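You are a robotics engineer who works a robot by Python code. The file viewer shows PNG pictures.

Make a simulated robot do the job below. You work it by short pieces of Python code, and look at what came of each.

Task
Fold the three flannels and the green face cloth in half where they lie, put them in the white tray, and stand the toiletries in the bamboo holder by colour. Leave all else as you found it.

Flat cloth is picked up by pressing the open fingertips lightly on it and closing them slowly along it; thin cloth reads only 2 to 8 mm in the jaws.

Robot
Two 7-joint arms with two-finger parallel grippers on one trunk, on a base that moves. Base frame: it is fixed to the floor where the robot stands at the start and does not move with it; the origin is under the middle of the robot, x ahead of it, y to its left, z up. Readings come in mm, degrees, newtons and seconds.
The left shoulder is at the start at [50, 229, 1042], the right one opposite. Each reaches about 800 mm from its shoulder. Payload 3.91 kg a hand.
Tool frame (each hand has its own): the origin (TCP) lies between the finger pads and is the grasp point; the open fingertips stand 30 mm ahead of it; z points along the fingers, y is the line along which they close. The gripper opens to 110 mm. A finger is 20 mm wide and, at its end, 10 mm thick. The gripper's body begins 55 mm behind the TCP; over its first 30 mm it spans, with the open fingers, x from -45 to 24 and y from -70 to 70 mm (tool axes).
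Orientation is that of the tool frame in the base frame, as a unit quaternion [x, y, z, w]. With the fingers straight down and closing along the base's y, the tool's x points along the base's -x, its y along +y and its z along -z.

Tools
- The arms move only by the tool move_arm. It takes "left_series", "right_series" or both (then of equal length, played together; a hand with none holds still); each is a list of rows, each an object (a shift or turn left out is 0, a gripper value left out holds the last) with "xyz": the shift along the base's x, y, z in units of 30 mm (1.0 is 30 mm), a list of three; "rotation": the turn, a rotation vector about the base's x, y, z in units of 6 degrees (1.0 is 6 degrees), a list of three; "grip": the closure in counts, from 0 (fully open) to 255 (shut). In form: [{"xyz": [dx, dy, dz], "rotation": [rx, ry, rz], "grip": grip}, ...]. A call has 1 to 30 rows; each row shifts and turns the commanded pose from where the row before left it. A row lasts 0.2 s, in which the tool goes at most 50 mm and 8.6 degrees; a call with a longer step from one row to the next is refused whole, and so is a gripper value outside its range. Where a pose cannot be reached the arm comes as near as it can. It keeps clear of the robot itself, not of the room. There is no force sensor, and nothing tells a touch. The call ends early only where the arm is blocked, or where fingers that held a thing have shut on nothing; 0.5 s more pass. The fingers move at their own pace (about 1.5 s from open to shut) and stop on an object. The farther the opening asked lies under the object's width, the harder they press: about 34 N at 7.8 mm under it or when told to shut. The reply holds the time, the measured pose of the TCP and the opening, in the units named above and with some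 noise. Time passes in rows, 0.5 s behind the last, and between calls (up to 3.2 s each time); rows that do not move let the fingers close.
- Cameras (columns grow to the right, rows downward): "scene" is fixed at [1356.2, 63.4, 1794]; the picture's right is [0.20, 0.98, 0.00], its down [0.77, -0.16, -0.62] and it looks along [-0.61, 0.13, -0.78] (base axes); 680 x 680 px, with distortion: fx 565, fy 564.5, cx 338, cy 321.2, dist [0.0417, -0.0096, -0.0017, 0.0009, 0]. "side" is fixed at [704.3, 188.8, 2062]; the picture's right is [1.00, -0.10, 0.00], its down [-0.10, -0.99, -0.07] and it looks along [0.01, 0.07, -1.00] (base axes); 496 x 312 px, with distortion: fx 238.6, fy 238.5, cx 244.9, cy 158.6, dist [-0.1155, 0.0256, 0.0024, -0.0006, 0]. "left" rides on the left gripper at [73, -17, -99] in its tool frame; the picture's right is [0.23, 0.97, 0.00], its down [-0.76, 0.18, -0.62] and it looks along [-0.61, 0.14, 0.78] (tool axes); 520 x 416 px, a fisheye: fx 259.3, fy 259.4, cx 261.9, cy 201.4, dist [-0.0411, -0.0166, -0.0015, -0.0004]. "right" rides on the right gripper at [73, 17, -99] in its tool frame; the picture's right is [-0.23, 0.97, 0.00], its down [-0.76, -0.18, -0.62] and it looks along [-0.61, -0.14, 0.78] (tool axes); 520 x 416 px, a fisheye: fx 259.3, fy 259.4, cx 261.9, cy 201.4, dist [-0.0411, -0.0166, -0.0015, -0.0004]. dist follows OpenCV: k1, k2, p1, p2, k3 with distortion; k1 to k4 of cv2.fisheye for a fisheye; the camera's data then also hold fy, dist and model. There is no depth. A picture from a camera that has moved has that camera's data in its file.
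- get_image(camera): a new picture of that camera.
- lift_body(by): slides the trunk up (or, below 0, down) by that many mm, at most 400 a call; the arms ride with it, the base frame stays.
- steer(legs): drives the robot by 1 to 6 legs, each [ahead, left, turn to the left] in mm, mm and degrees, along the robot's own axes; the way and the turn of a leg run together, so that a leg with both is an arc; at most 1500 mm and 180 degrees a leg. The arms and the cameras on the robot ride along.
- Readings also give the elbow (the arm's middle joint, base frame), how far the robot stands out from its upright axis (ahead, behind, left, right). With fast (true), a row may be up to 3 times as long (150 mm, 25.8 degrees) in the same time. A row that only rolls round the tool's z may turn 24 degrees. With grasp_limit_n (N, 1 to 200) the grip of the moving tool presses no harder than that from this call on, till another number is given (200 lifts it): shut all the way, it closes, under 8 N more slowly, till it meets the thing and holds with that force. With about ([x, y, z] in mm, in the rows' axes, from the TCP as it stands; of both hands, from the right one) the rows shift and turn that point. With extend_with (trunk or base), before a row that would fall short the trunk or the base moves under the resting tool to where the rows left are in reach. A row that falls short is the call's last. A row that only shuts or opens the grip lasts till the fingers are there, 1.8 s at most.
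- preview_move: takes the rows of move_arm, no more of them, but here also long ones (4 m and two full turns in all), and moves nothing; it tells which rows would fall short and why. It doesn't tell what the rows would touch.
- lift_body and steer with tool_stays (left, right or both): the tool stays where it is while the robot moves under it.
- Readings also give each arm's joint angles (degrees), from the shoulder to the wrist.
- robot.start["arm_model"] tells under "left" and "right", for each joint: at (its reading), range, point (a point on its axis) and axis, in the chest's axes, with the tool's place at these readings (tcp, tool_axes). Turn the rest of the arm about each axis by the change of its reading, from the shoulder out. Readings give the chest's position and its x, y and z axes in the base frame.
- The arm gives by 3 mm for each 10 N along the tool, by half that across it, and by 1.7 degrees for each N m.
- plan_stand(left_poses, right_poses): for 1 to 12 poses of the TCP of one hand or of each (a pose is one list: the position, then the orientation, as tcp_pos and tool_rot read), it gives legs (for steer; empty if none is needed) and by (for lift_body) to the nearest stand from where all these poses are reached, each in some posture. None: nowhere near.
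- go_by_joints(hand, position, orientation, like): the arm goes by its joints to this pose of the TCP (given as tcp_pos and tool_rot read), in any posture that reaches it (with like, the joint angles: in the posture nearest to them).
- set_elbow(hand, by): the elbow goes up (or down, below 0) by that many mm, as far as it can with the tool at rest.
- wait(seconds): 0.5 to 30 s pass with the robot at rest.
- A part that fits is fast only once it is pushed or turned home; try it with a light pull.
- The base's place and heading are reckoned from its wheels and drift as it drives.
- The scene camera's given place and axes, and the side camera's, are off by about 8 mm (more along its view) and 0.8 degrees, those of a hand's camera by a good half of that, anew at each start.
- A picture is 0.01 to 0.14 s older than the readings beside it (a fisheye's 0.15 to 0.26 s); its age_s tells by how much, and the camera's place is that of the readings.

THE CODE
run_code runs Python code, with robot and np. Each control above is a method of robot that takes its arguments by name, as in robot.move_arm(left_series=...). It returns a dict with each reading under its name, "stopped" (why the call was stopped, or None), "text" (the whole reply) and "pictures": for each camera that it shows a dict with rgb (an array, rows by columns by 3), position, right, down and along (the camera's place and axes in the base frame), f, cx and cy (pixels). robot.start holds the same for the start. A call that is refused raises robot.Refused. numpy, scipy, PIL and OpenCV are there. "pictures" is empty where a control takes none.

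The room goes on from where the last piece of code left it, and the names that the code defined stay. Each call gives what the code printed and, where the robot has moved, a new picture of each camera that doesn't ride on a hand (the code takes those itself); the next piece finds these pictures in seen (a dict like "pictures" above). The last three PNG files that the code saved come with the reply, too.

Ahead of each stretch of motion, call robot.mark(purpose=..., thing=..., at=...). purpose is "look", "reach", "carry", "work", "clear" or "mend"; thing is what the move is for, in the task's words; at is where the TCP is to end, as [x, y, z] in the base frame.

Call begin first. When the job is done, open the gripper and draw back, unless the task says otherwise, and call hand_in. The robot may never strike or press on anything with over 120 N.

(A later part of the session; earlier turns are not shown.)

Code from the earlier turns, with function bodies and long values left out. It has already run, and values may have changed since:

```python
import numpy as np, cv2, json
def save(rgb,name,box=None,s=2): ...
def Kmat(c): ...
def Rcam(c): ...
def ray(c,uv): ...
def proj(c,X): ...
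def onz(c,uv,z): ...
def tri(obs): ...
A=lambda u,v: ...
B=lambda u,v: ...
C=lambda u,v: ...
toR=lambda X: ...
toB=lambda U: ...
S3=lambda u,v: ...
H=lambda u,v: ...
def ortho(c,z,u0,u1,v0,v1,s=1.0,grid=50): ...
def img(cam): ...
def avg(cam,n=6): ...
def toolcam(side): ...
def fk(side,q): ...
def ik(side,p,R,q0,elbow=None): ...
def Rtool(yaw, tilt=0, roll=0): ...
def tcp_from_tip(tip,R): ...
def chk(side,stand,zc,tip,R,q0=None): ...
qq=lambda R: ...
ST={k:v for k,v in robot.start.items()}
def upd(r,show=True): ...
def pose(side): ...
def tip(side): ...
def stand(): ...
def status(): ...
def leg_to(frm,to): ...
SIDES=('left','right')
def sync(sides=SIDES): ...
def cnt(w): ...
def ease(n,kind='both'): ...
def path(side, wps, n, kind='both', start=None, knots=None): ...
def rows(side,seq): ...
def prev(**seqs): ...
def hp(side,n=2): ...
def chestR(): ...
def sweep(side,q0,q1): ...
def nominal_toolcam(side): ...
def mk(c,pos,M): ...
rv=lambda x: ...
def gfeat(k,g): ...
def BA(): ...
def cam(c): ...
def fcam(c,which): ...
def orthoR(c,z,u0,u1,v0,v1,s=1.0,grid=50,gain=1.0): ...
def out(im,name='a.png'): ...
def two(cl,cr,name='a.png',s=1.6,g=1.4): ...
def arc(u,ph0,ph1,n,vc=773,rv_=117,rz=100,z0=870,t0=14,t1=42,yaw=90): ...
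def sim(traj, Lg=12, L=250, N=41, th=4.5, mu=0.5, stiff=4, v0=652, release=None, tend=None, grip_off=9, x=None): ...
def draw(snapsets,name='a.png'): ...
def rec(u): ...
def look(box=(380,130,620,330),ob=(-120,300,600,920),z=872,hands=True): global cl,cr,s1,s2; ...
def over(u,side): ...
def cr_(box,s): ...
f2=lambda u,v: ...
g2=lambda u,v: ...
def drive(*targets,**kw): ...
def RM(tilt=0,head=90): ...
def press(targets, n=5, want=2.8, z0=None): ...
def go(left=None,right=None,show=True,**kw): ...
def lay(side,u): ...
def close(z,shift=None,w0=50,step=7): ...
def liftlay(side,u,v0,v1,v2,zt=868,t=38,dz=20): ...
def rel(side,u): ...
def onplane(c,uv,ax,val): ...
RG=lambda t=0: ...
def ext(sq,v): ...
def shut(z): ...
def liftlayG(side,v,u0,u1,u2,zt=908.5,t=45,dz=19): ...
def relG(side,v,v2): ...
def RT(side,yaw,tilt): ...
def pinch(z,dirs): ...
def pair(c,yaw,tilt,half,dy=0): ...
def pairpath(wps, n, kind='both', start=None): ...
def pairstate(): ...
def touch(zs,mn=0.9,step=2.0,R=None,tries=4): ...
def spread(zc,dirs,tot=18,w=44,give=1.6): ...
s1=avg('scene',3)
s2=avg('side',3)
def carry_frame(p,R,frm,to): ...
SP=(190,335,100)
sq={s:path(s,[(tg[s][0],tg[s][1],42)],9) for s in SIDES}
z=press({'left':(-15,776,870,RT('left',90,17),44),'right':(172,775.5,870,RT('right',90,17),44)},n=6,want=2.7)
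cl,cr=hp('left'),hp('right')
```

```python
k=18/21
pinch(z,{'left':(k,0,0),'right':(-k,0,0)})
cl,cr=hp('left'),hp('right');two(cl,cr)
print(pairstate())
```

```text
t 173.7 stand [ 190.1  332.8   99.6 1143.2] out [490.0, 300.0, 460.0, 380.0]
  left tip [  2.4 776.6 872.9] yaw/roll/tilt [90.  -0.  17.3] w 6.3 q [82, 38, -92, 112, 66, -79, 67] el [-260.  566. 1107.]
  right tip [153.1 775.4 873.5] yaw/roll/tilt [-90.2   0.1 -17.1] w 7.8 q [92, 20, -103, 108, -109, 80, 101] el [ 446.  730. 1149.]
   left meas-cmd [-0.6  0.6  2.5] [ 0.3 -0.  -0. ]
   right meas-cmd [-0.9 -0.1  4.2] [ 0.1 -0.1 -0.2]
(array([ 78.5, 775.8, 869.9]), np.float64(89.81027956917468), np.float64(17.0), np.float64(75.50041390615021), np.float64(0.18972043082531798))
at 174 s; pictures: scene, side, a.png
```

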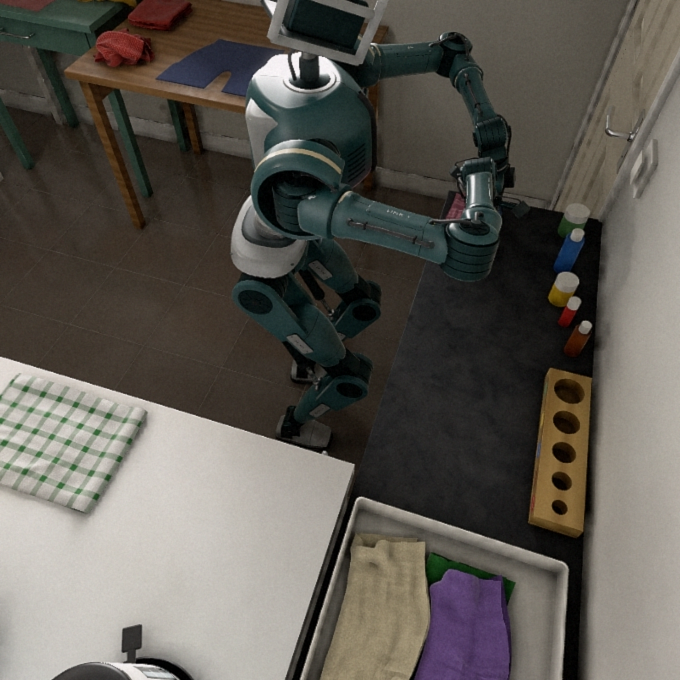

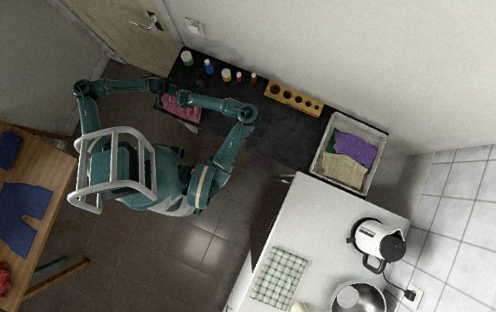

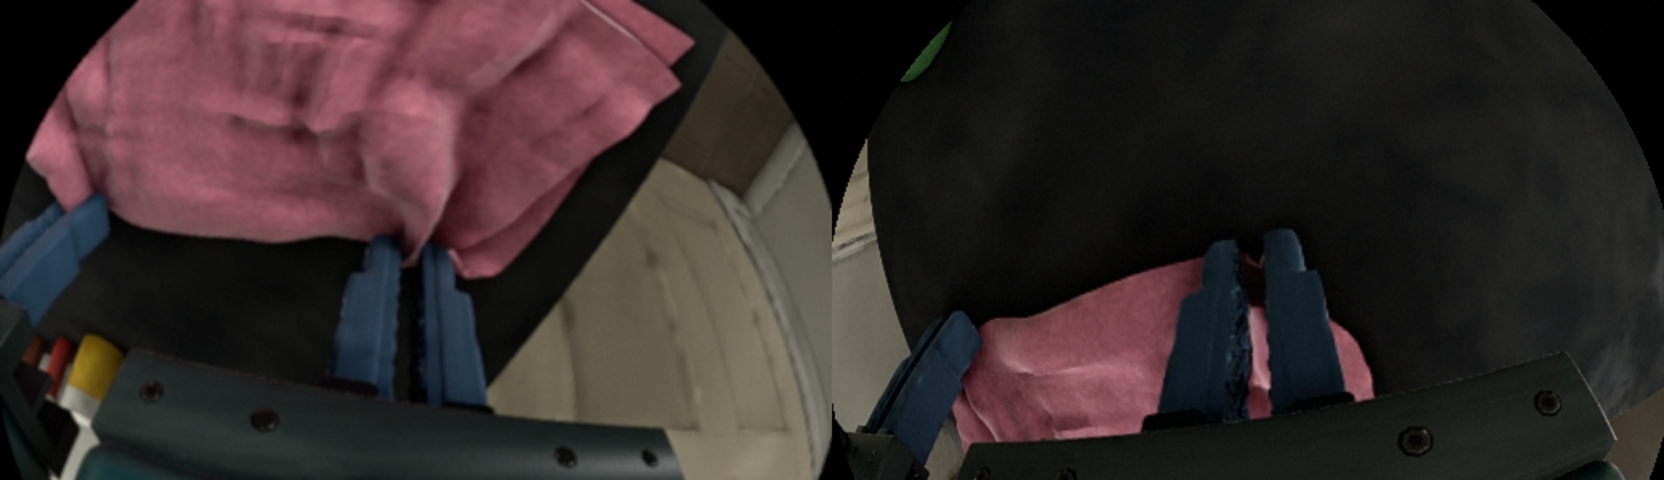

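```python
robot.mark(purpose='carry',thing='pink flannel',at=toB(np.array([957,790,900.])).tolist())
p=pairstate()
sq=pairpath([p,((79,772,925),90,18,75,0),((88,772,1000),95,20,75,0),((105,785,1065),106,22,75,0)],11)
r=prev(**sq)
if 'every row' in r['text']:
    r=go(**{s:q[:4] for s,q in sq.items()})
    print(r['stopped'])
    if not r['stopped'] and min(ST['left_gripper_width'],ST['right_gripper_width'])>3:
        r=go(**{s:q[4:] for s,q in sq.items()})
    look(box=(380,100,620,330),ob=(-120,290,600,850))
```

```text
left_series 11 max step 23.5 3.4
right_series 11 max step 23.4 3.4
every row is in reach
t 175.0 stand [ 189.8  333.9   99.6 1142.9] out [490.0, 300.0, 460.0, 380.0]
  left tip [  5.4 770.8 943.1] yaw/roll/tilt [90.2  0.1 18.2] w 3.8 q [88, 39, -86, 115, 73, -86, 67] el [-261.  566. 1136.]
  right tip [155.2 772.4 942.8] yaw/roll/tilt [-89.4  -0.1 -18.3] w 7.6 q [98, 22, -97, 111, -102, 86, 99] el [ 454.  725. 1184.]
   left meas-cmd [ 0.5 -0.6  0.3] [-0.3  0.1 -0.2]
   right meas-cmd [ 0.3 -0.2  0. ] [-0.1  0.1  0.2]
None
t 177.0 stand [ 189.6  333.8   99.6 1143.4] out [510.0, 300.0, 420.0, 420.0]
  left tip [  32.7  764.3 1065.6] yaw/roll/tilt [105.8   0.   22.1] w 3.8 q [102, 29, -79, 112, 84, -101, 87] el [-223.  592. 1205.]
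  right tip [ 177.3  805.5 1065.4] yaw/roll/tilt [-73.9  -0.1 -22. ] w 7.3 q [109, 30, -88, 108, -92, 89, 72] el [ 498.  704. 1233.]
   left meas-cmd [-0.2 -0.   0.6] [ 0.1  0.1 -0.2]
   right meas-cmd [ 0.2 -0.2  0.4] [-0.   0.1  0.1]
at 178 s; pictures: scene, side, b.png, c.png, a.png
```

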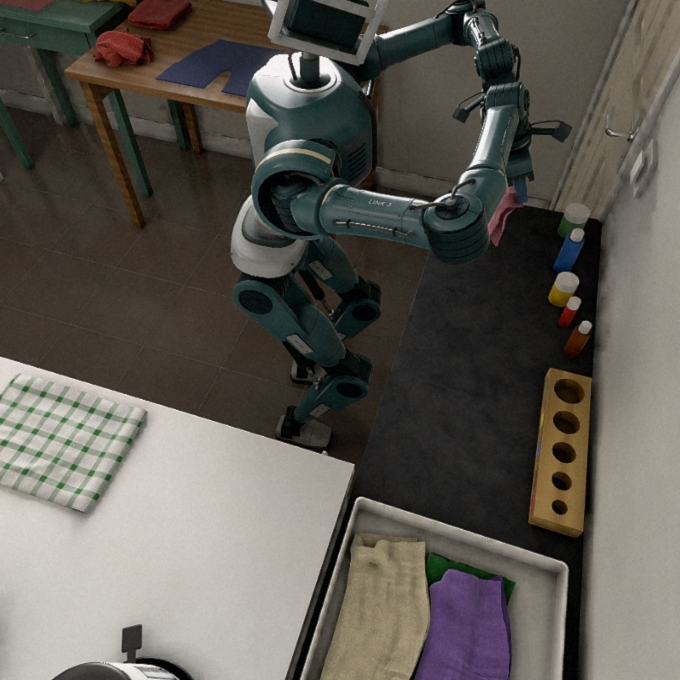

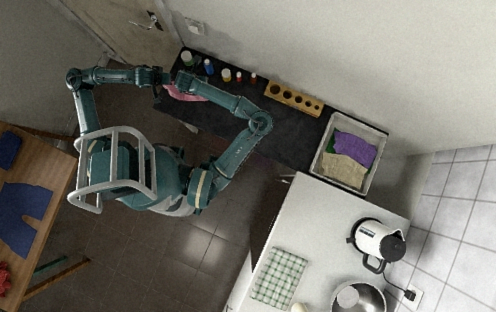

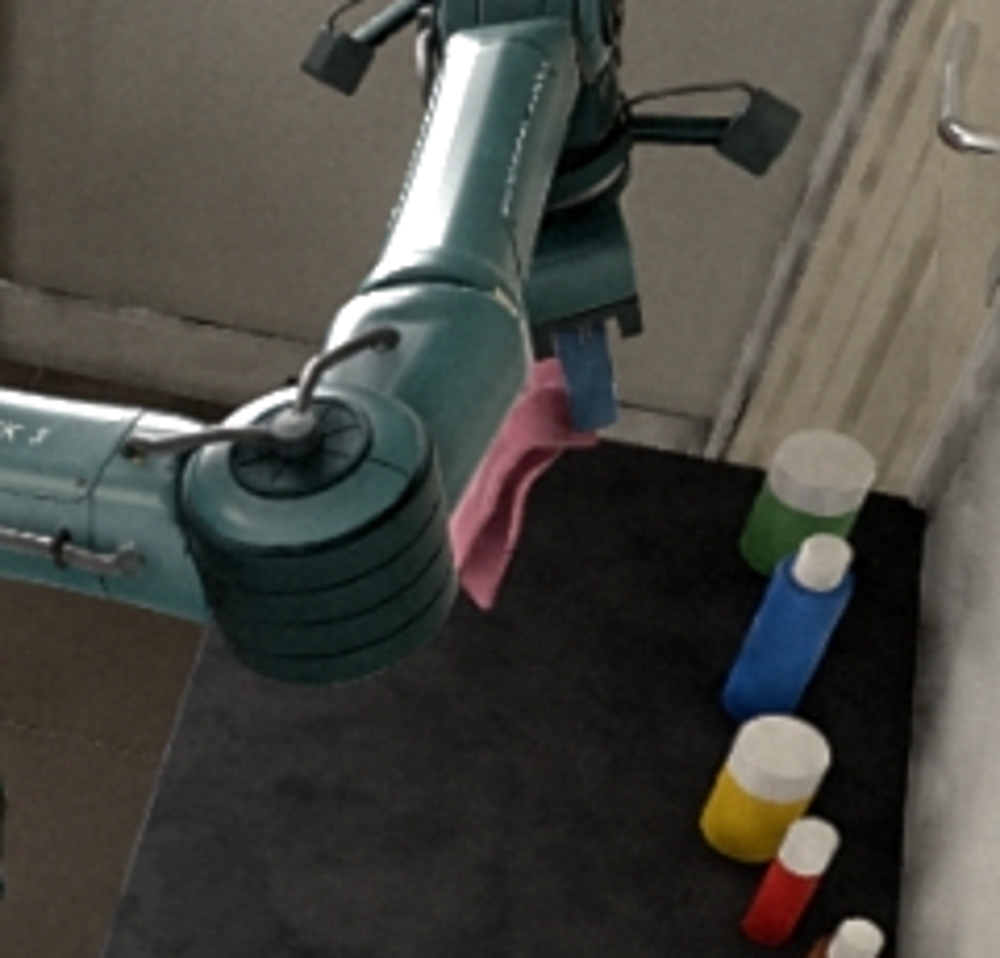

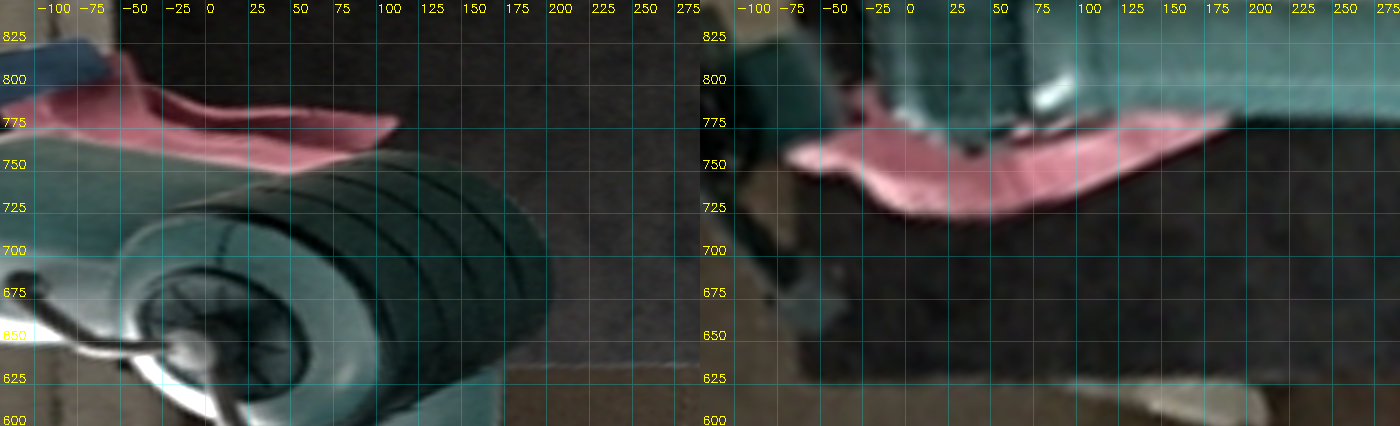

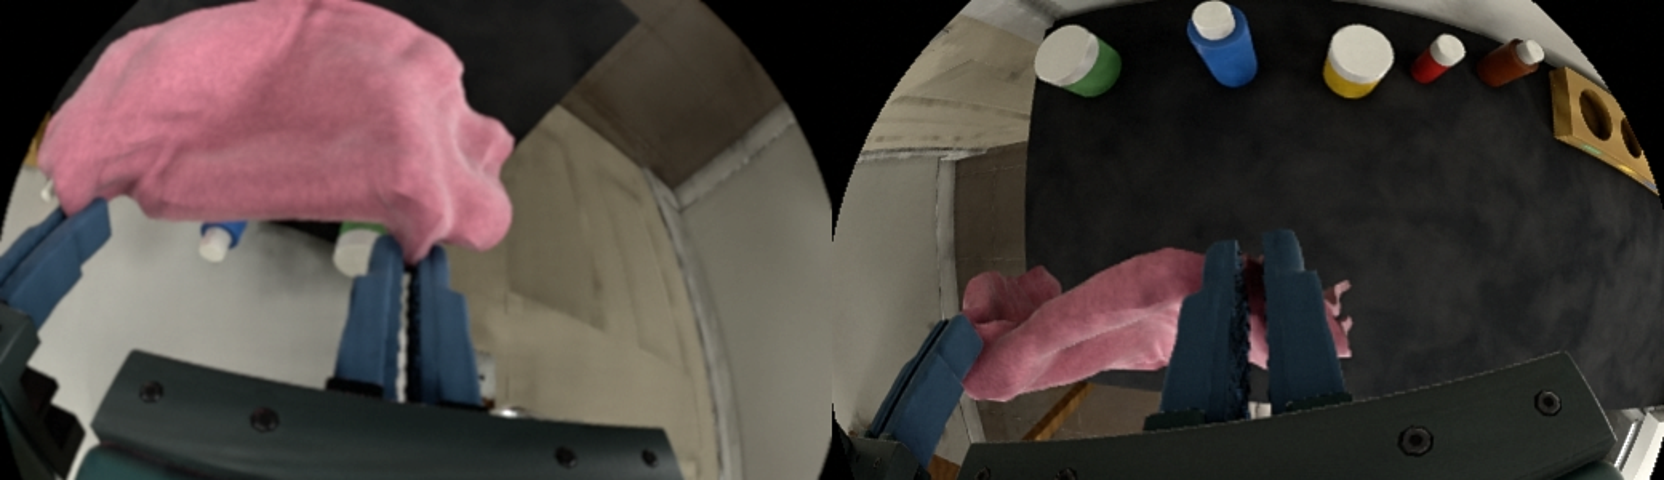

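```python
r=drive((423,402,42.5))
p=pairstate();print(p)
if min(ST['left_gripper_width'],ST['right_gripper_width'])>2.5:
    sq=pairpath([p,((870,735,1062),68,23,75,0),((959,735,1035),90,25,75,0)],11)
    r=prev(**sq)
    if 'every row' in r['text']:
        r=go(**sq)
look(box=(300,400,590,680),ob=(760,1160,620,1020))
```

```text
t 181.6 stand [ 425.7  401.4   41.1 1143.6] out [510.0, 300.0, 420.0, 420.0]
  left tip [ 710.7  760.5 1065.4] yaw/roll/tilt [47.6 -0.  22. ] w 3.8 q [102, 29, -79, 112, 84, -101, 87] el [ 430.  888. 1205.]
  right tip [ 820.6  658.9 1064.8] yaw/roll/tilt [-132.2    0.1  -22. ] w 7.0 q [108, 30, -88, 108, -92, 89, 72] el [ 902.  333. 1233.]
(array([ 765.7,  709.7, 1065.1]), np.float64(47.24772006369155), np.float64(22.047448781647965), np.float64(74.85582521880428), np.float64(0.32845492566381296))
left_series 11 max step 22.8 5.2
right_series 11 max step 27.9 5.2
every row is in reach
t 184.8 stand [ 425.9  401.4   41.1 1143.6] out [720.0, 300.0, 300.0, 390.0]
  left tip [ 884.5  735.3 1034.6] yaw/roll/tilt [90.   0.  25.1] w 3.8 q [100, -15, -88, 45, 73, -104, 105] el [ 597.  722. 1196.]
  right tip [1034.6  735.4 1034.7] yaw/roll/tilt [-90.2   0.1 -25. ] w 6.8 q [96, 22, -81, 48, -84, 78, -23] el [ 900.  380. 1176.]
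   left meas-cmd [ 0.5  0.3 -0.4] [0.1 0.  0. ]
   right meas-cmd [ 0.6  0.4 -0.3] [-0.  -0.1 -0.2]
at 186 s; pictures: scene, side, b.png, c.png, a.png
```

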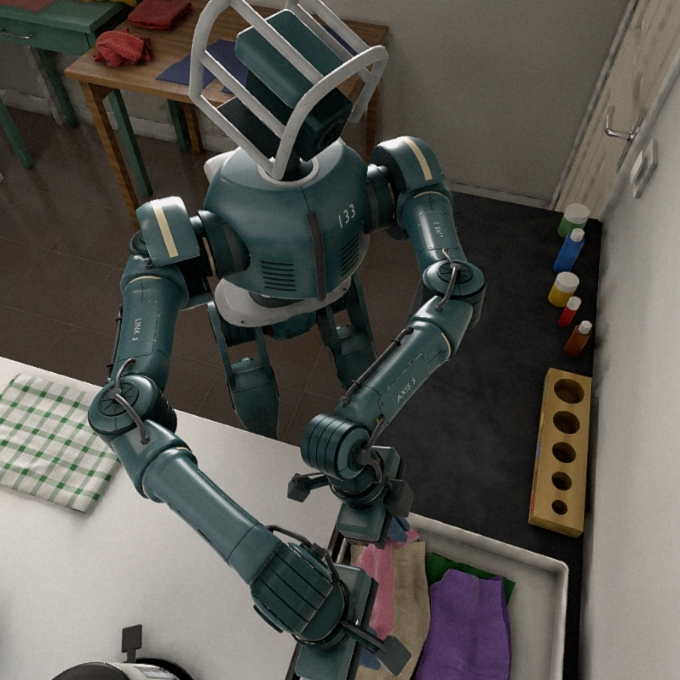

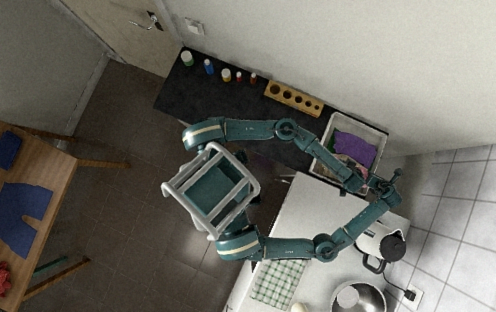

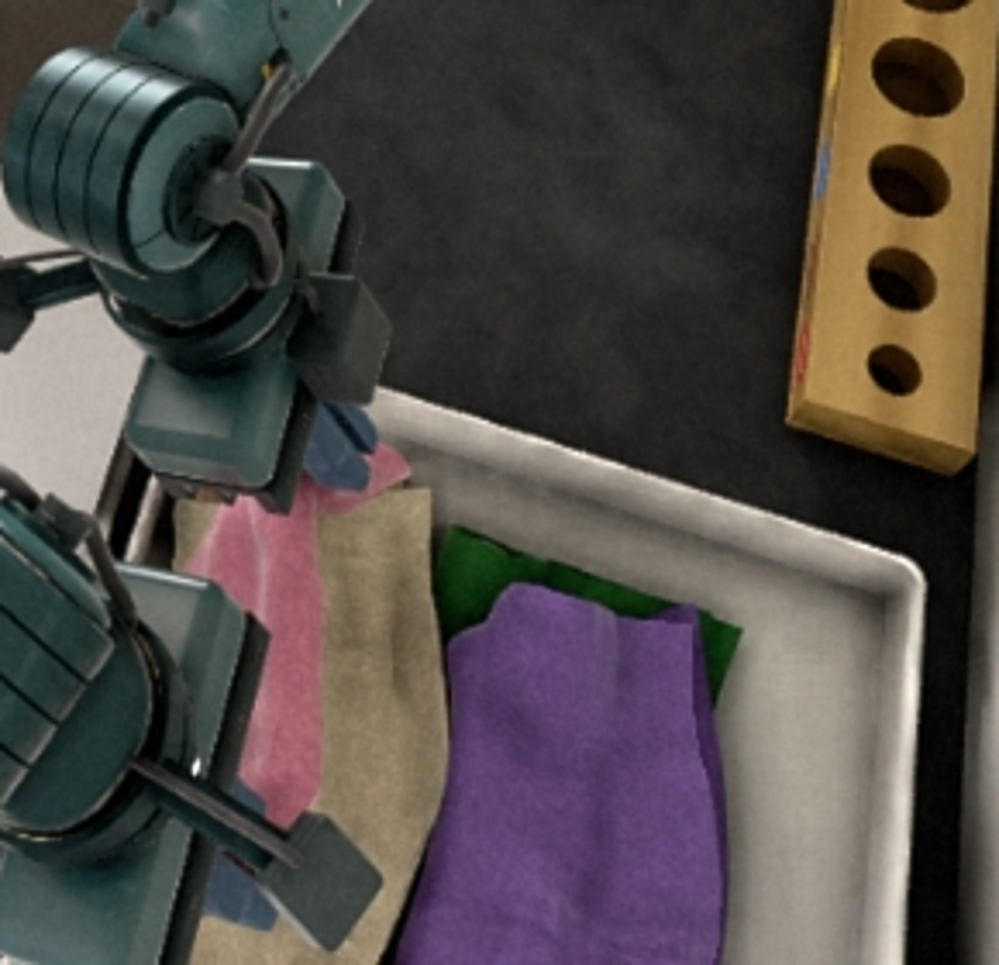

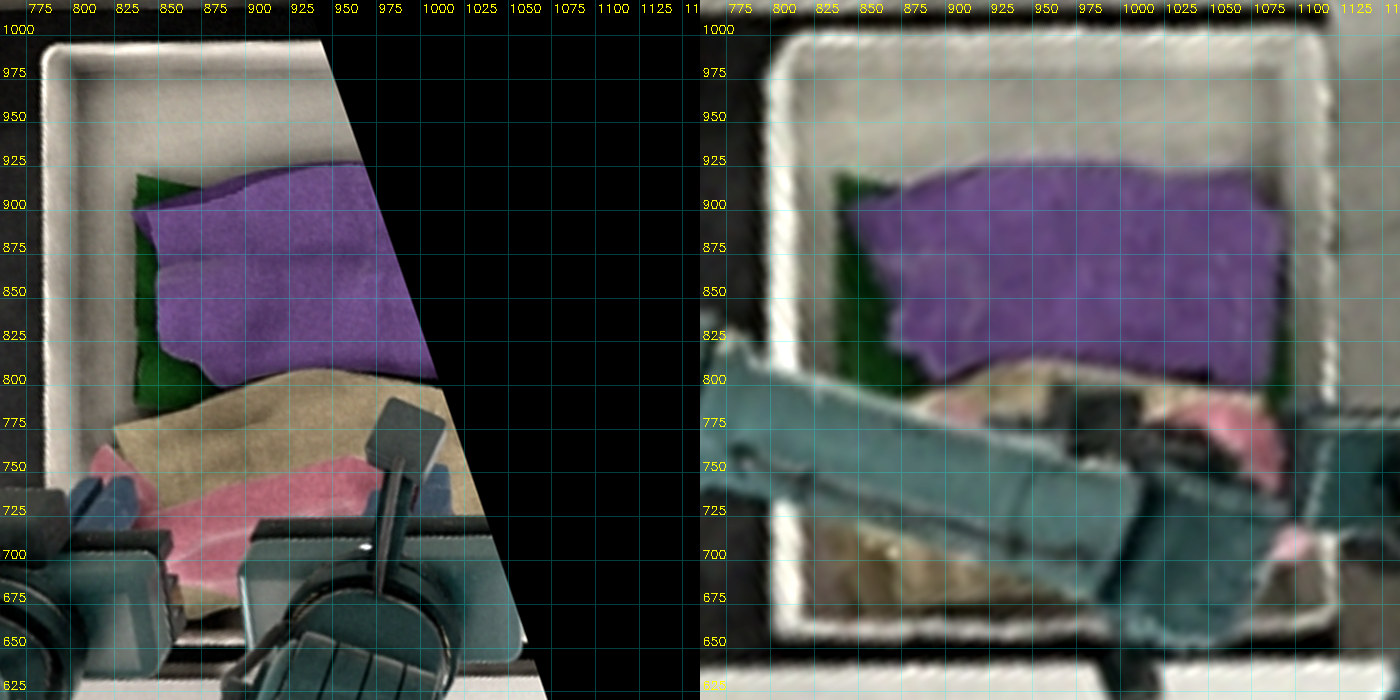

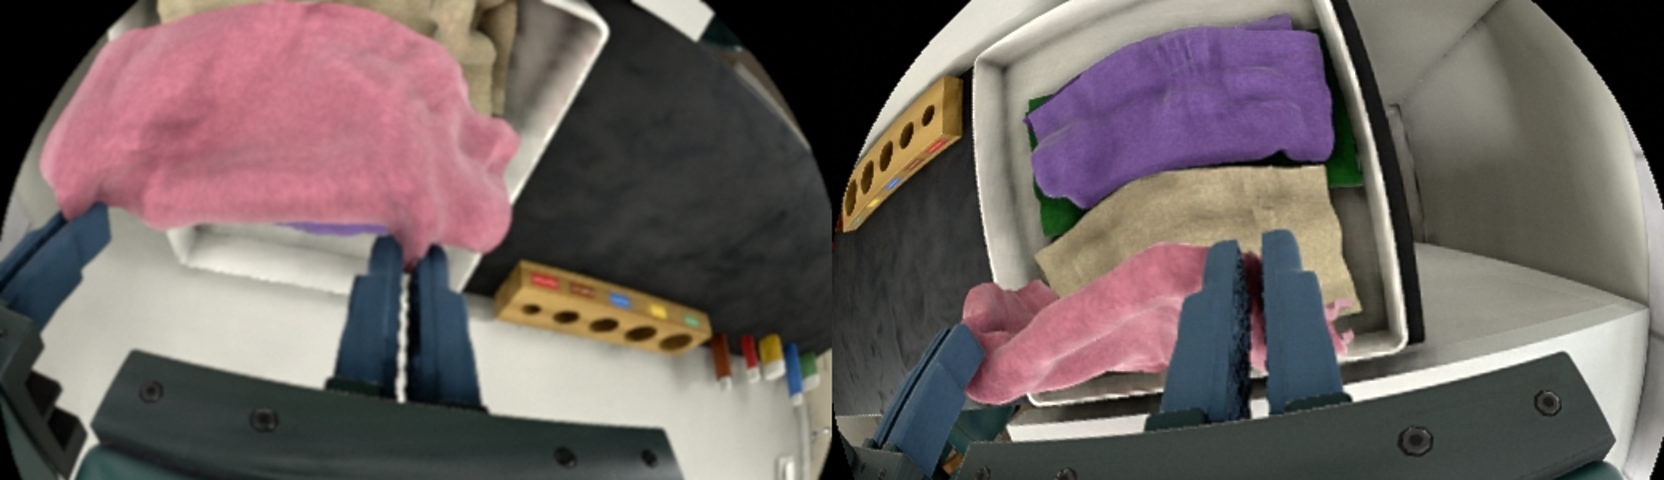

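```python
L_,R_,S_,D_=cam(cl),cam(cr),fcam(s1,'SC'),fcam(s2,'SD')
print(L_['position'],R_['position'])
sc=lambda x,y:(300+(x+.5)/3.448-.5,400+(y+.5)/3.448-.5)
print('left corner L+R',tri([(L_,f2(515,140)),(R_,g2(1045,287))]))
print('left corner2 L+R',tri([(L_,f2(505,235)),(R_,g2(975,292))]))
print('left corner L+S',tri([(L_,f2(505,235)),(S_,sc(405,460))]))
print('left corner R+S',tri([(R_,g2(975,292)),(S_,sc(405,460))]))
print('right corner',tri([(L_,f2(125,32)),(R_,g2(1350,335))]),tri([(L_,f2(125,32)),(R_,g2(1350,302))]))
for zz in (910,930,950): print(zz,onz(L_,f2(300,2),zz),onz(R_,g2(1130,372),zz),onz(L_,f2(515,140),zz),onz(R_,g2(1350,302),zz))
print('green corners',onz(R_,g2(1030,98),885),onz(R_,g2(1361,186),885))
out(np.hstack([orthoR(cam(cl),906,780,1140,610,1010,2.0,25,1.2),orthoR(cam(cr),906,780,1140,610,1010,2.0,25,1.2)]),'b.png')
save(np.clip(np.hstack([cl['rgb'][0:200,20:340],cr['rgb'][100:300,40:360]])*1.4,0,255),'a.png',None,2.5)
```

```text
[ 897.6  614.6 1118.9] [1049.   744.8 1170.6]
left corner L+R (array([839.5, 750.5, 902.8]), [17.432137666582566, 17.432137666582847])
left corner2 L+R (array([842.2, 758.7, 980.6]), [10.995525210443558, 10.99552521044329])
left corner L+S (array([846.3, 757.9, 989.8]), [9.535586438464916, 9.53558643846479])
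left corner R+S (array([850.9, 757.2, 974.5]), [2.1327599418940237, 2.132759941893861])
right corner (array([1064.6,  682. ,  942.9]), [6.7772942651918795, 6.777294265192013]) (array([1073.5,  692.4,  927.2]), [0.4211025537947655, 0.42110255379498496])
910 [963.5 691.4 910. ] [916.1 668.4 910. ] [825.8 758.8 910. ] [1075.5  688.3  910. ]
930 [957.2 684.1 930. ] [926.3 674.3 930. ] [832.6 745.  930. ] [1073.5  692.6  930. ]
950 [950.9 676.7 950. ] [936.5 680.1 950. ] [839.5 731.2 950. ] [1071.4  697.   950. ]
green corners [863.7 909.5 885. ] [1101.4  761.3  885. ]
at 186 s; pictures: b.png, a.png
```

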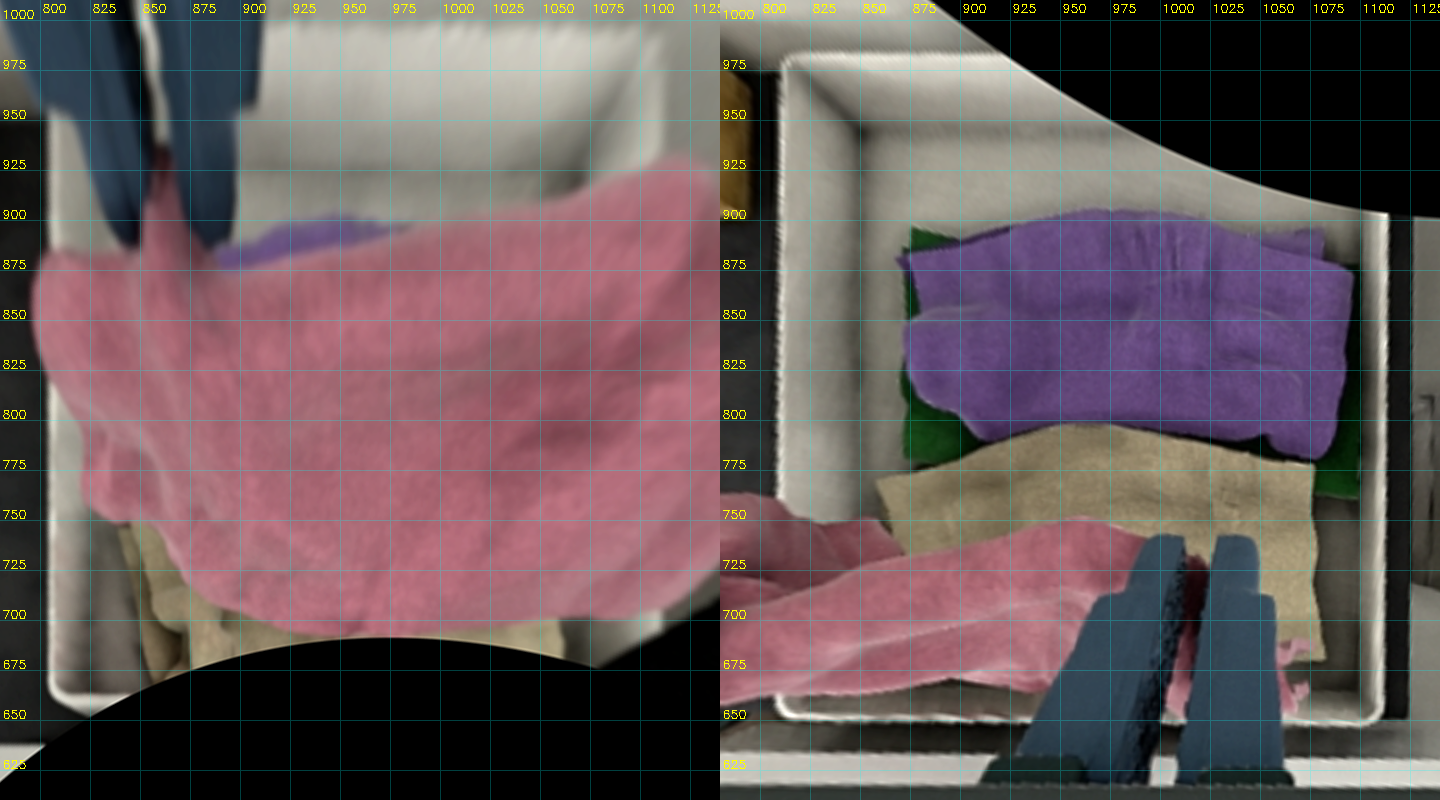

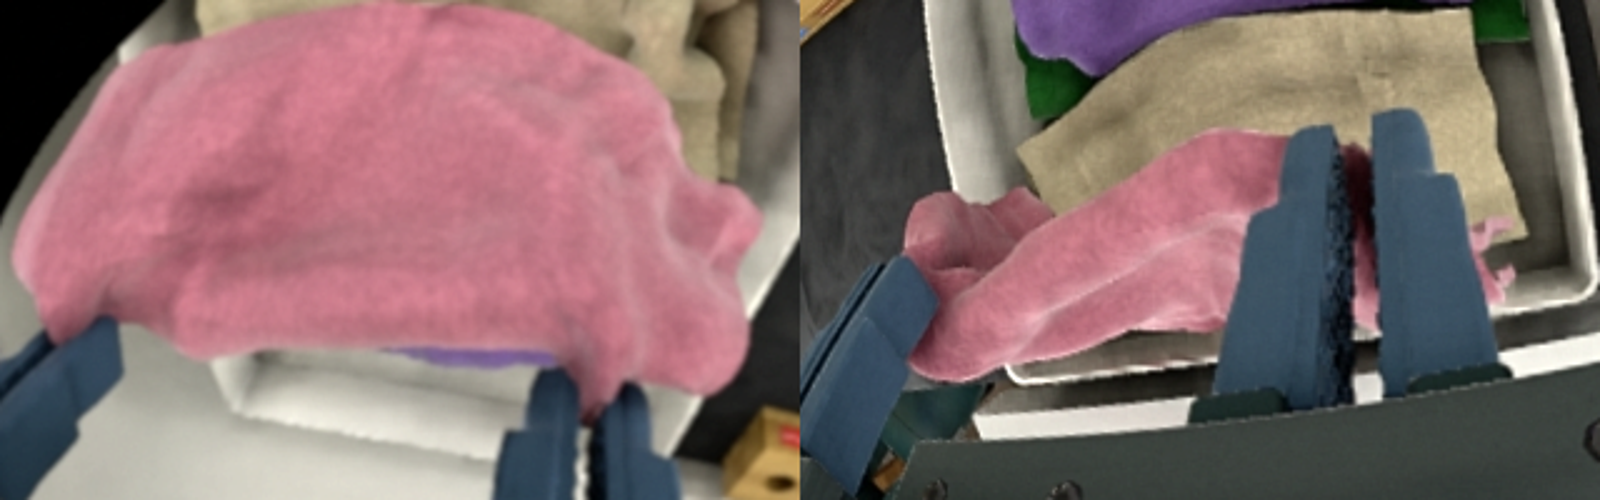

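```python
p=pairstate()
pa=((958,708,1014),106,22,75,0)
s_a=pairpath([p,pa],4)
s_b=pairpath([pa,((958,735,988),100,24,75,0),((958,772,958),95,27,75,0),((958,806,925),91,30,75,0),((958,824,903),90,31,75,0)],10)
sq={s:s_a[s]+s_b[s] for s in SIDES}
print(sq['left'][3][0],sq['right'][3][0])
r=prev(**sq)
q={s:np.array(ST[s+'_joint angles']) for s in SIDES}
for s,t in (('left',(866,824,890)),('right',(1052,824,890))):
    print(s,chk(s,stand()[:3],stand()[3],np.array(t),RT(s,90,31),q[s])[:3])
```

```text
[ 885.9  687.3 1014. ] [1030.1  728.7 1014. ]
left_series 14 max step 21.4 5.4
right_series 14 max step 19.2 5.4
left hand would fall short: row 4 (row 4: joint 2 at its end (1 is at the shoulder); short by 9.0 mm and 3.0 degrees; another posture of the arm reaches the last pose; with extend_with the robot looks for a place from which the rows are in reach)
right hand would fall short: row 13, 14 (row 13: the arm is stretched; short by 5.0 mm and 0.0 degrees; no clear posture reaches the last pose from here; it does with the base 71.0 mm ahead and 71.0 to the left; it does with the tool turned by [9.0, -26.0, -11.0] degrees about the base axes; with extend_with the robot looks for a place from which the rows are in reach)
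left (array([  88.1,   -5.4, -101.7,   51.8,   66. ,  -89.2,  108.6]), np.float64(0.00947292300443432), np.float64(17.63912801514432))
right (array([ 83.4,  -0.9, -82.8,   7.7, -76. ,  60.1, -46.9]), np.float64(16.857415559950507), np.float64(5.706883326436962))
at 186 s; pictures: scene, side
```

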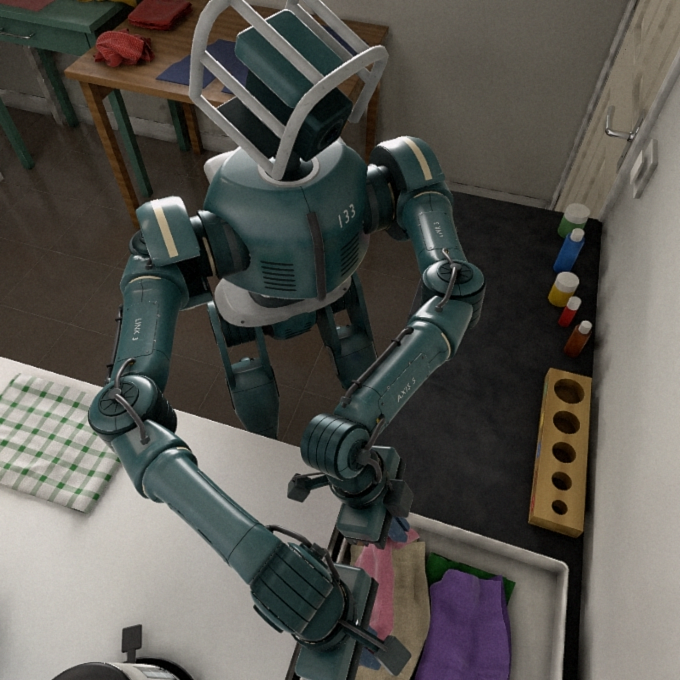

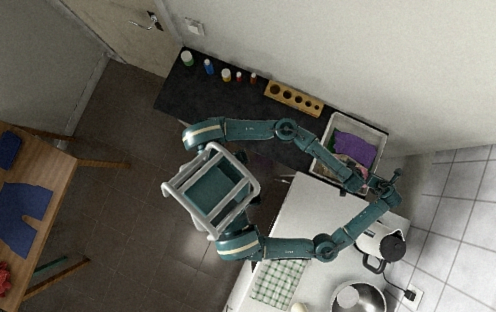

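```python
pa=((954,710,1014),104,21,75,-14)
s_a=pairpath([p,pa],4)
s_b=pairpath([pa,((954,735,988),99,24,75,-10),((954,770,958),93,28,75,-6),((954,800,926),87,32,75,-3),((954,815,904),85,35,75,-2)],10)
sq={s:s_a[s]+s_b[s] for s in SIDES}
print(sq['left'][3][0],sq['right'][3][0],sq['left'][-1][0],sq['right'][-1][0])
r=prev(**sq)
for s,t in (('left',(866,822,890)),('right',(1047,807,888))):
    print(s,chk(s,stand()[:3],stand()[3],np.array(t),RT(s,83,35),q[s])[:3])
```

```text
[ 881.2  691.9 1014. ] [1026.8  728.1 1014. ] [879.3 821.5 904. ] [1028.7  808.5  904. ]
left_series 14 max step 20.7 2.1
right_series 14 max step 17.2 2.1
every row is in reach
left (array([  88. ,   -2.9, -102.4,   59.3,   60.8,  -88.3,  107.9]), np.float64(0.006643600190263508), np.float64(20.117551753273318))
right (array([ 79.9,  11.5, -79.7,  32.2, -87. ,  53.9, -27.1]), np.float64(0.0028585612028888536), np.float64(30.242411328735336))
at 186 s; pictures: scene, side
```

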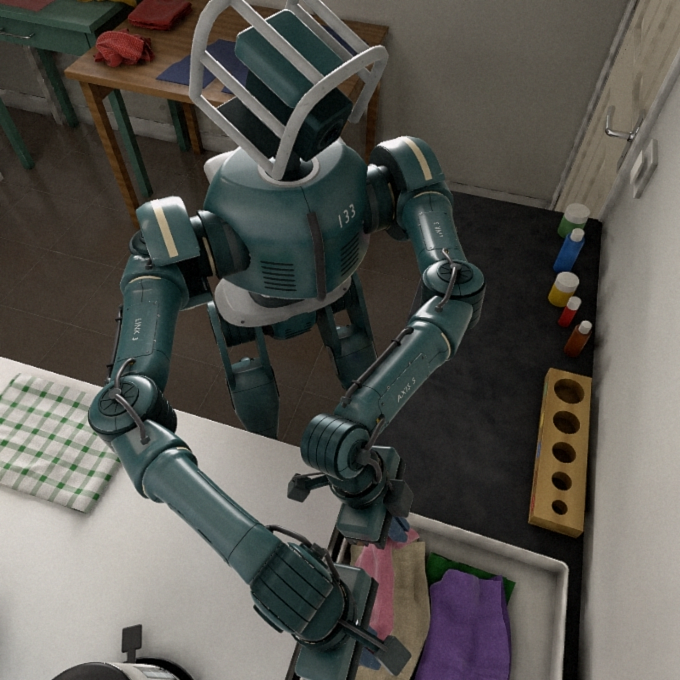

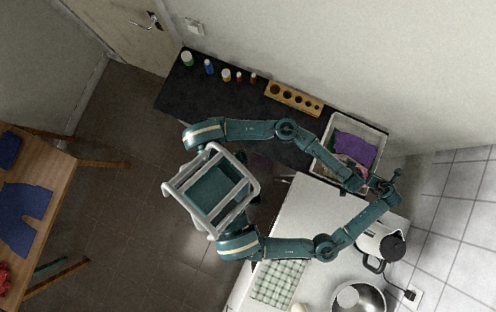

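```python
r=go(**sq)
look(box=(300,400,590,680),ob=(760,1160,620,1020))
```

```text
t 189.2 stand [ 425.6  401.2   41.1 1143.3] out [740.0, 300.0, 300.0, 350.0]
  left tip [878.9 821.  904.2] yaw/roll/tilt [83.   0.2 34.9] w 3.8 q [89, -6, -102, 54, 62, -88, 105] el [ 577.  770. 1135.]
  right tip [1029.6  807.7  904.4] yaw/roll/tilt [-96.9   0.2 -34.9] w 6.8 q [82, 15, -82, 42, -89, 54, -19] el [ 881.  414. 1101.]
   left meas-cmd [-0.4 -0.6  0.2] [-0.1  0.2 -0. ]
   right meas-cmd [ 0.9 -0.7  0.4] [-0.1 -0.2  0.1]
at 189 s; pictures: scene, side, b.png, c.png, a.png
```

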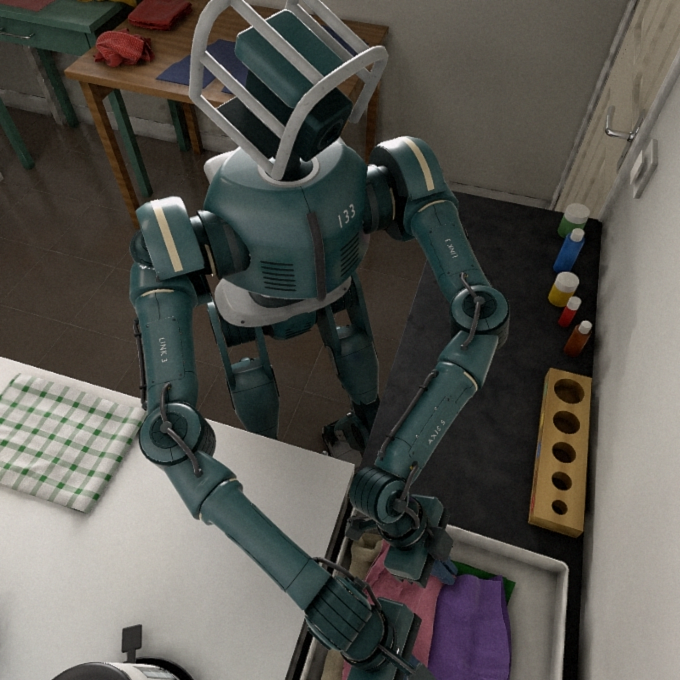

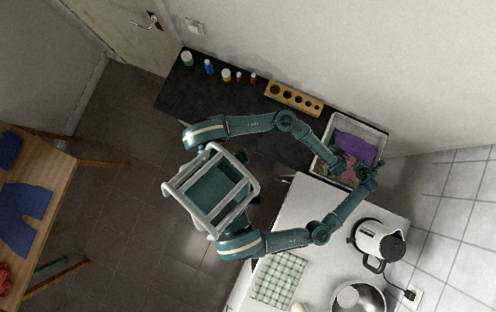

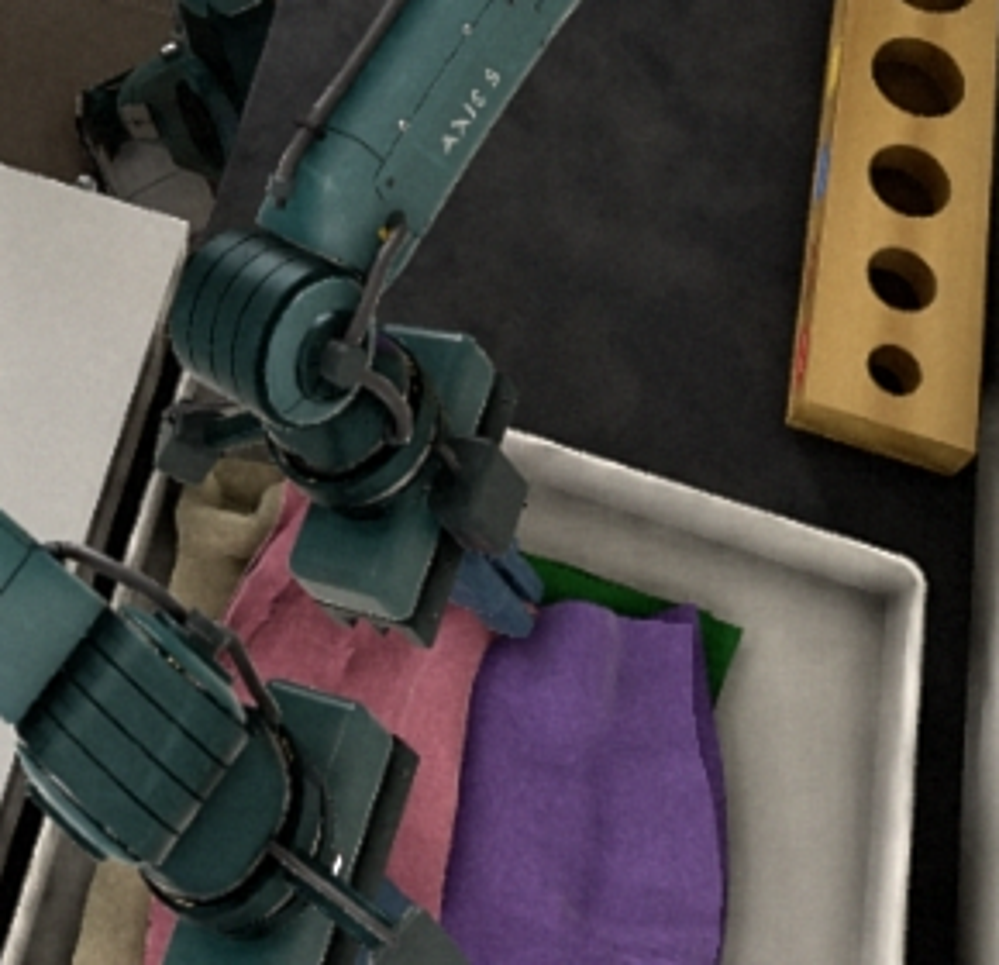

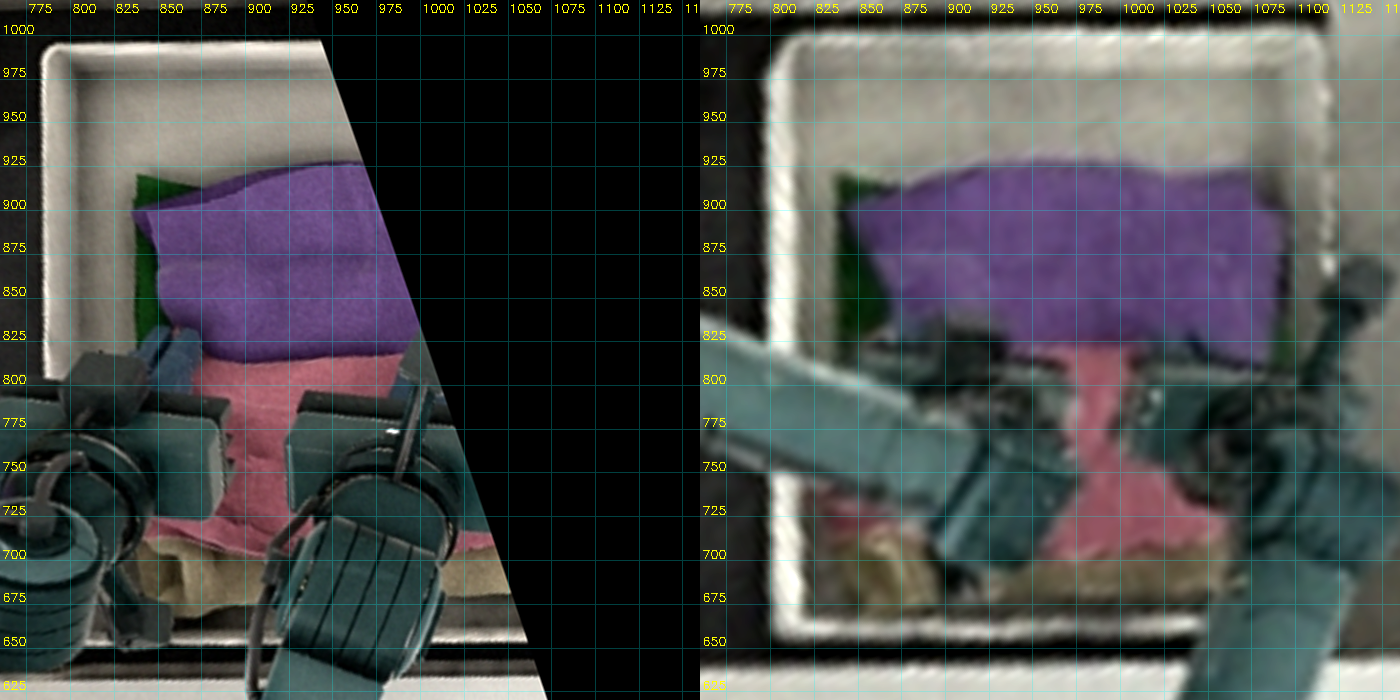

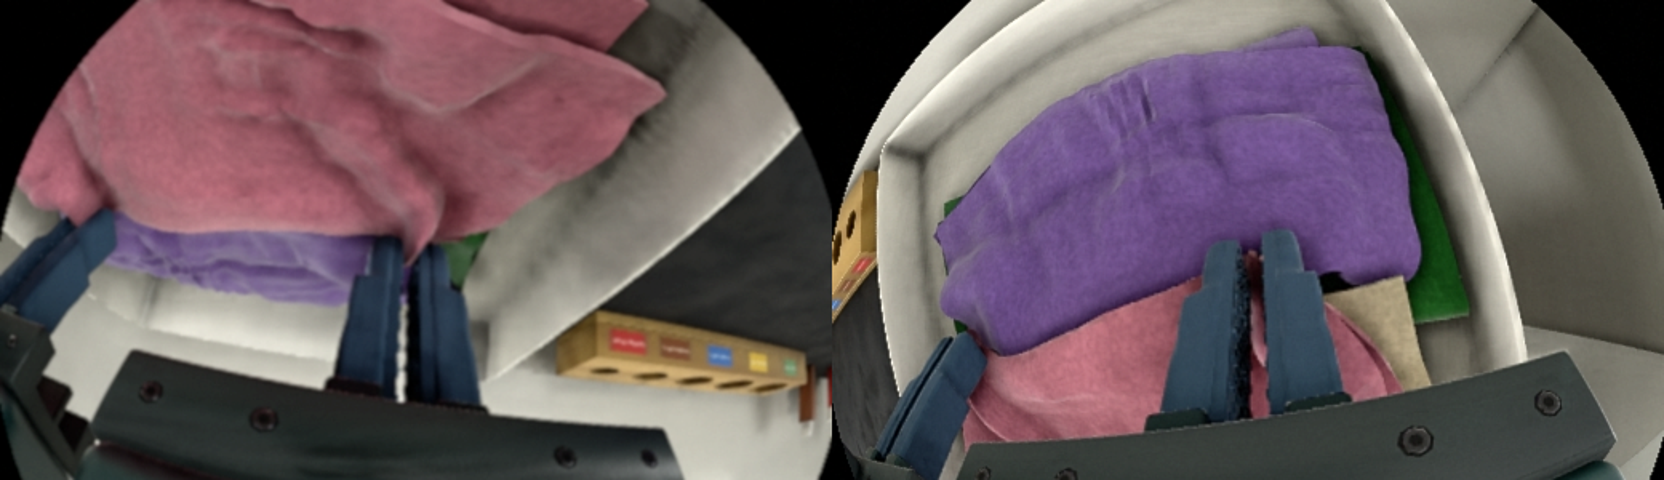

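```python
zc=touch({'left':895,'right':896},mn=0.7,step=2.5,tries=3)
d=np.array([np.cos(np.radians(-6)),np.sin(np.radians(-6)),0])
sqa=spread({'left':zc['left']},{'left':-d},tot=13,w=30,give=1.1)
sqb=spread({'right':zc['right']},{'right':d},tot=18,w=42,give=1.1)
robot.mark(purpose='clear',thing='pink flannel',at=toB(np.array([940,770,1000.])).tolist())
sq={**sqa,**sqb}
for s in SIDES:
    p,R=sq[s][-1][:2]
    sq[s]+=path(s,[(p+[-1,-12,30],R,None),(p+[(-14 if s=='left' else -22),-55,100],RT(s,82,28),50)],4,start=(p,R))
r=prev(**sq)
if 'every row' in r['text']:
    r=go(**sq)
    look(box=(300,400,590,680),ob=(760,1160,620,1020))
```

```text
give {'left': 0.5, 'right': 1.6} z {'left': 895.7, 'right': 898.0}
give {'left': 1.0, 'right': 1.6} z {'left': 893.8, 'right': 898.0}
left_series 10 max step 38.2 3.2
right_series 10 max step 38.8 3.2
every row is in reach
t 193.0 stand [ 425.9  401.5   41.1 1143.3] out [710.0, 300.0, 300.0, 400.0]
  left tip [ 851.9  767.6 1001.5] yaw/roll/tilt [81.9 -0.1 27.9] w 49.8 q [99, -2, -92, 67, 72, -100, 107] el [ 562.  786. 1189.]
  right tip [1025.   750.9 1006. ] yaw/roll/tilt [-98.3   0.  -27.9] w 49.8 q [93, 24, -83, 56, -88, 70, -9] el [ 904.  371. 1159.]
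   left meas-cmd [-0.5 -0.3 -0.2] [-0.1 -0.1 -0.1]
   right meas-cmd [ 0.4 -0.7  0.1] [-0.1 -0.  -0.3]
at 193 s; pictures: scene, side, b.png, c.png, a.png
```

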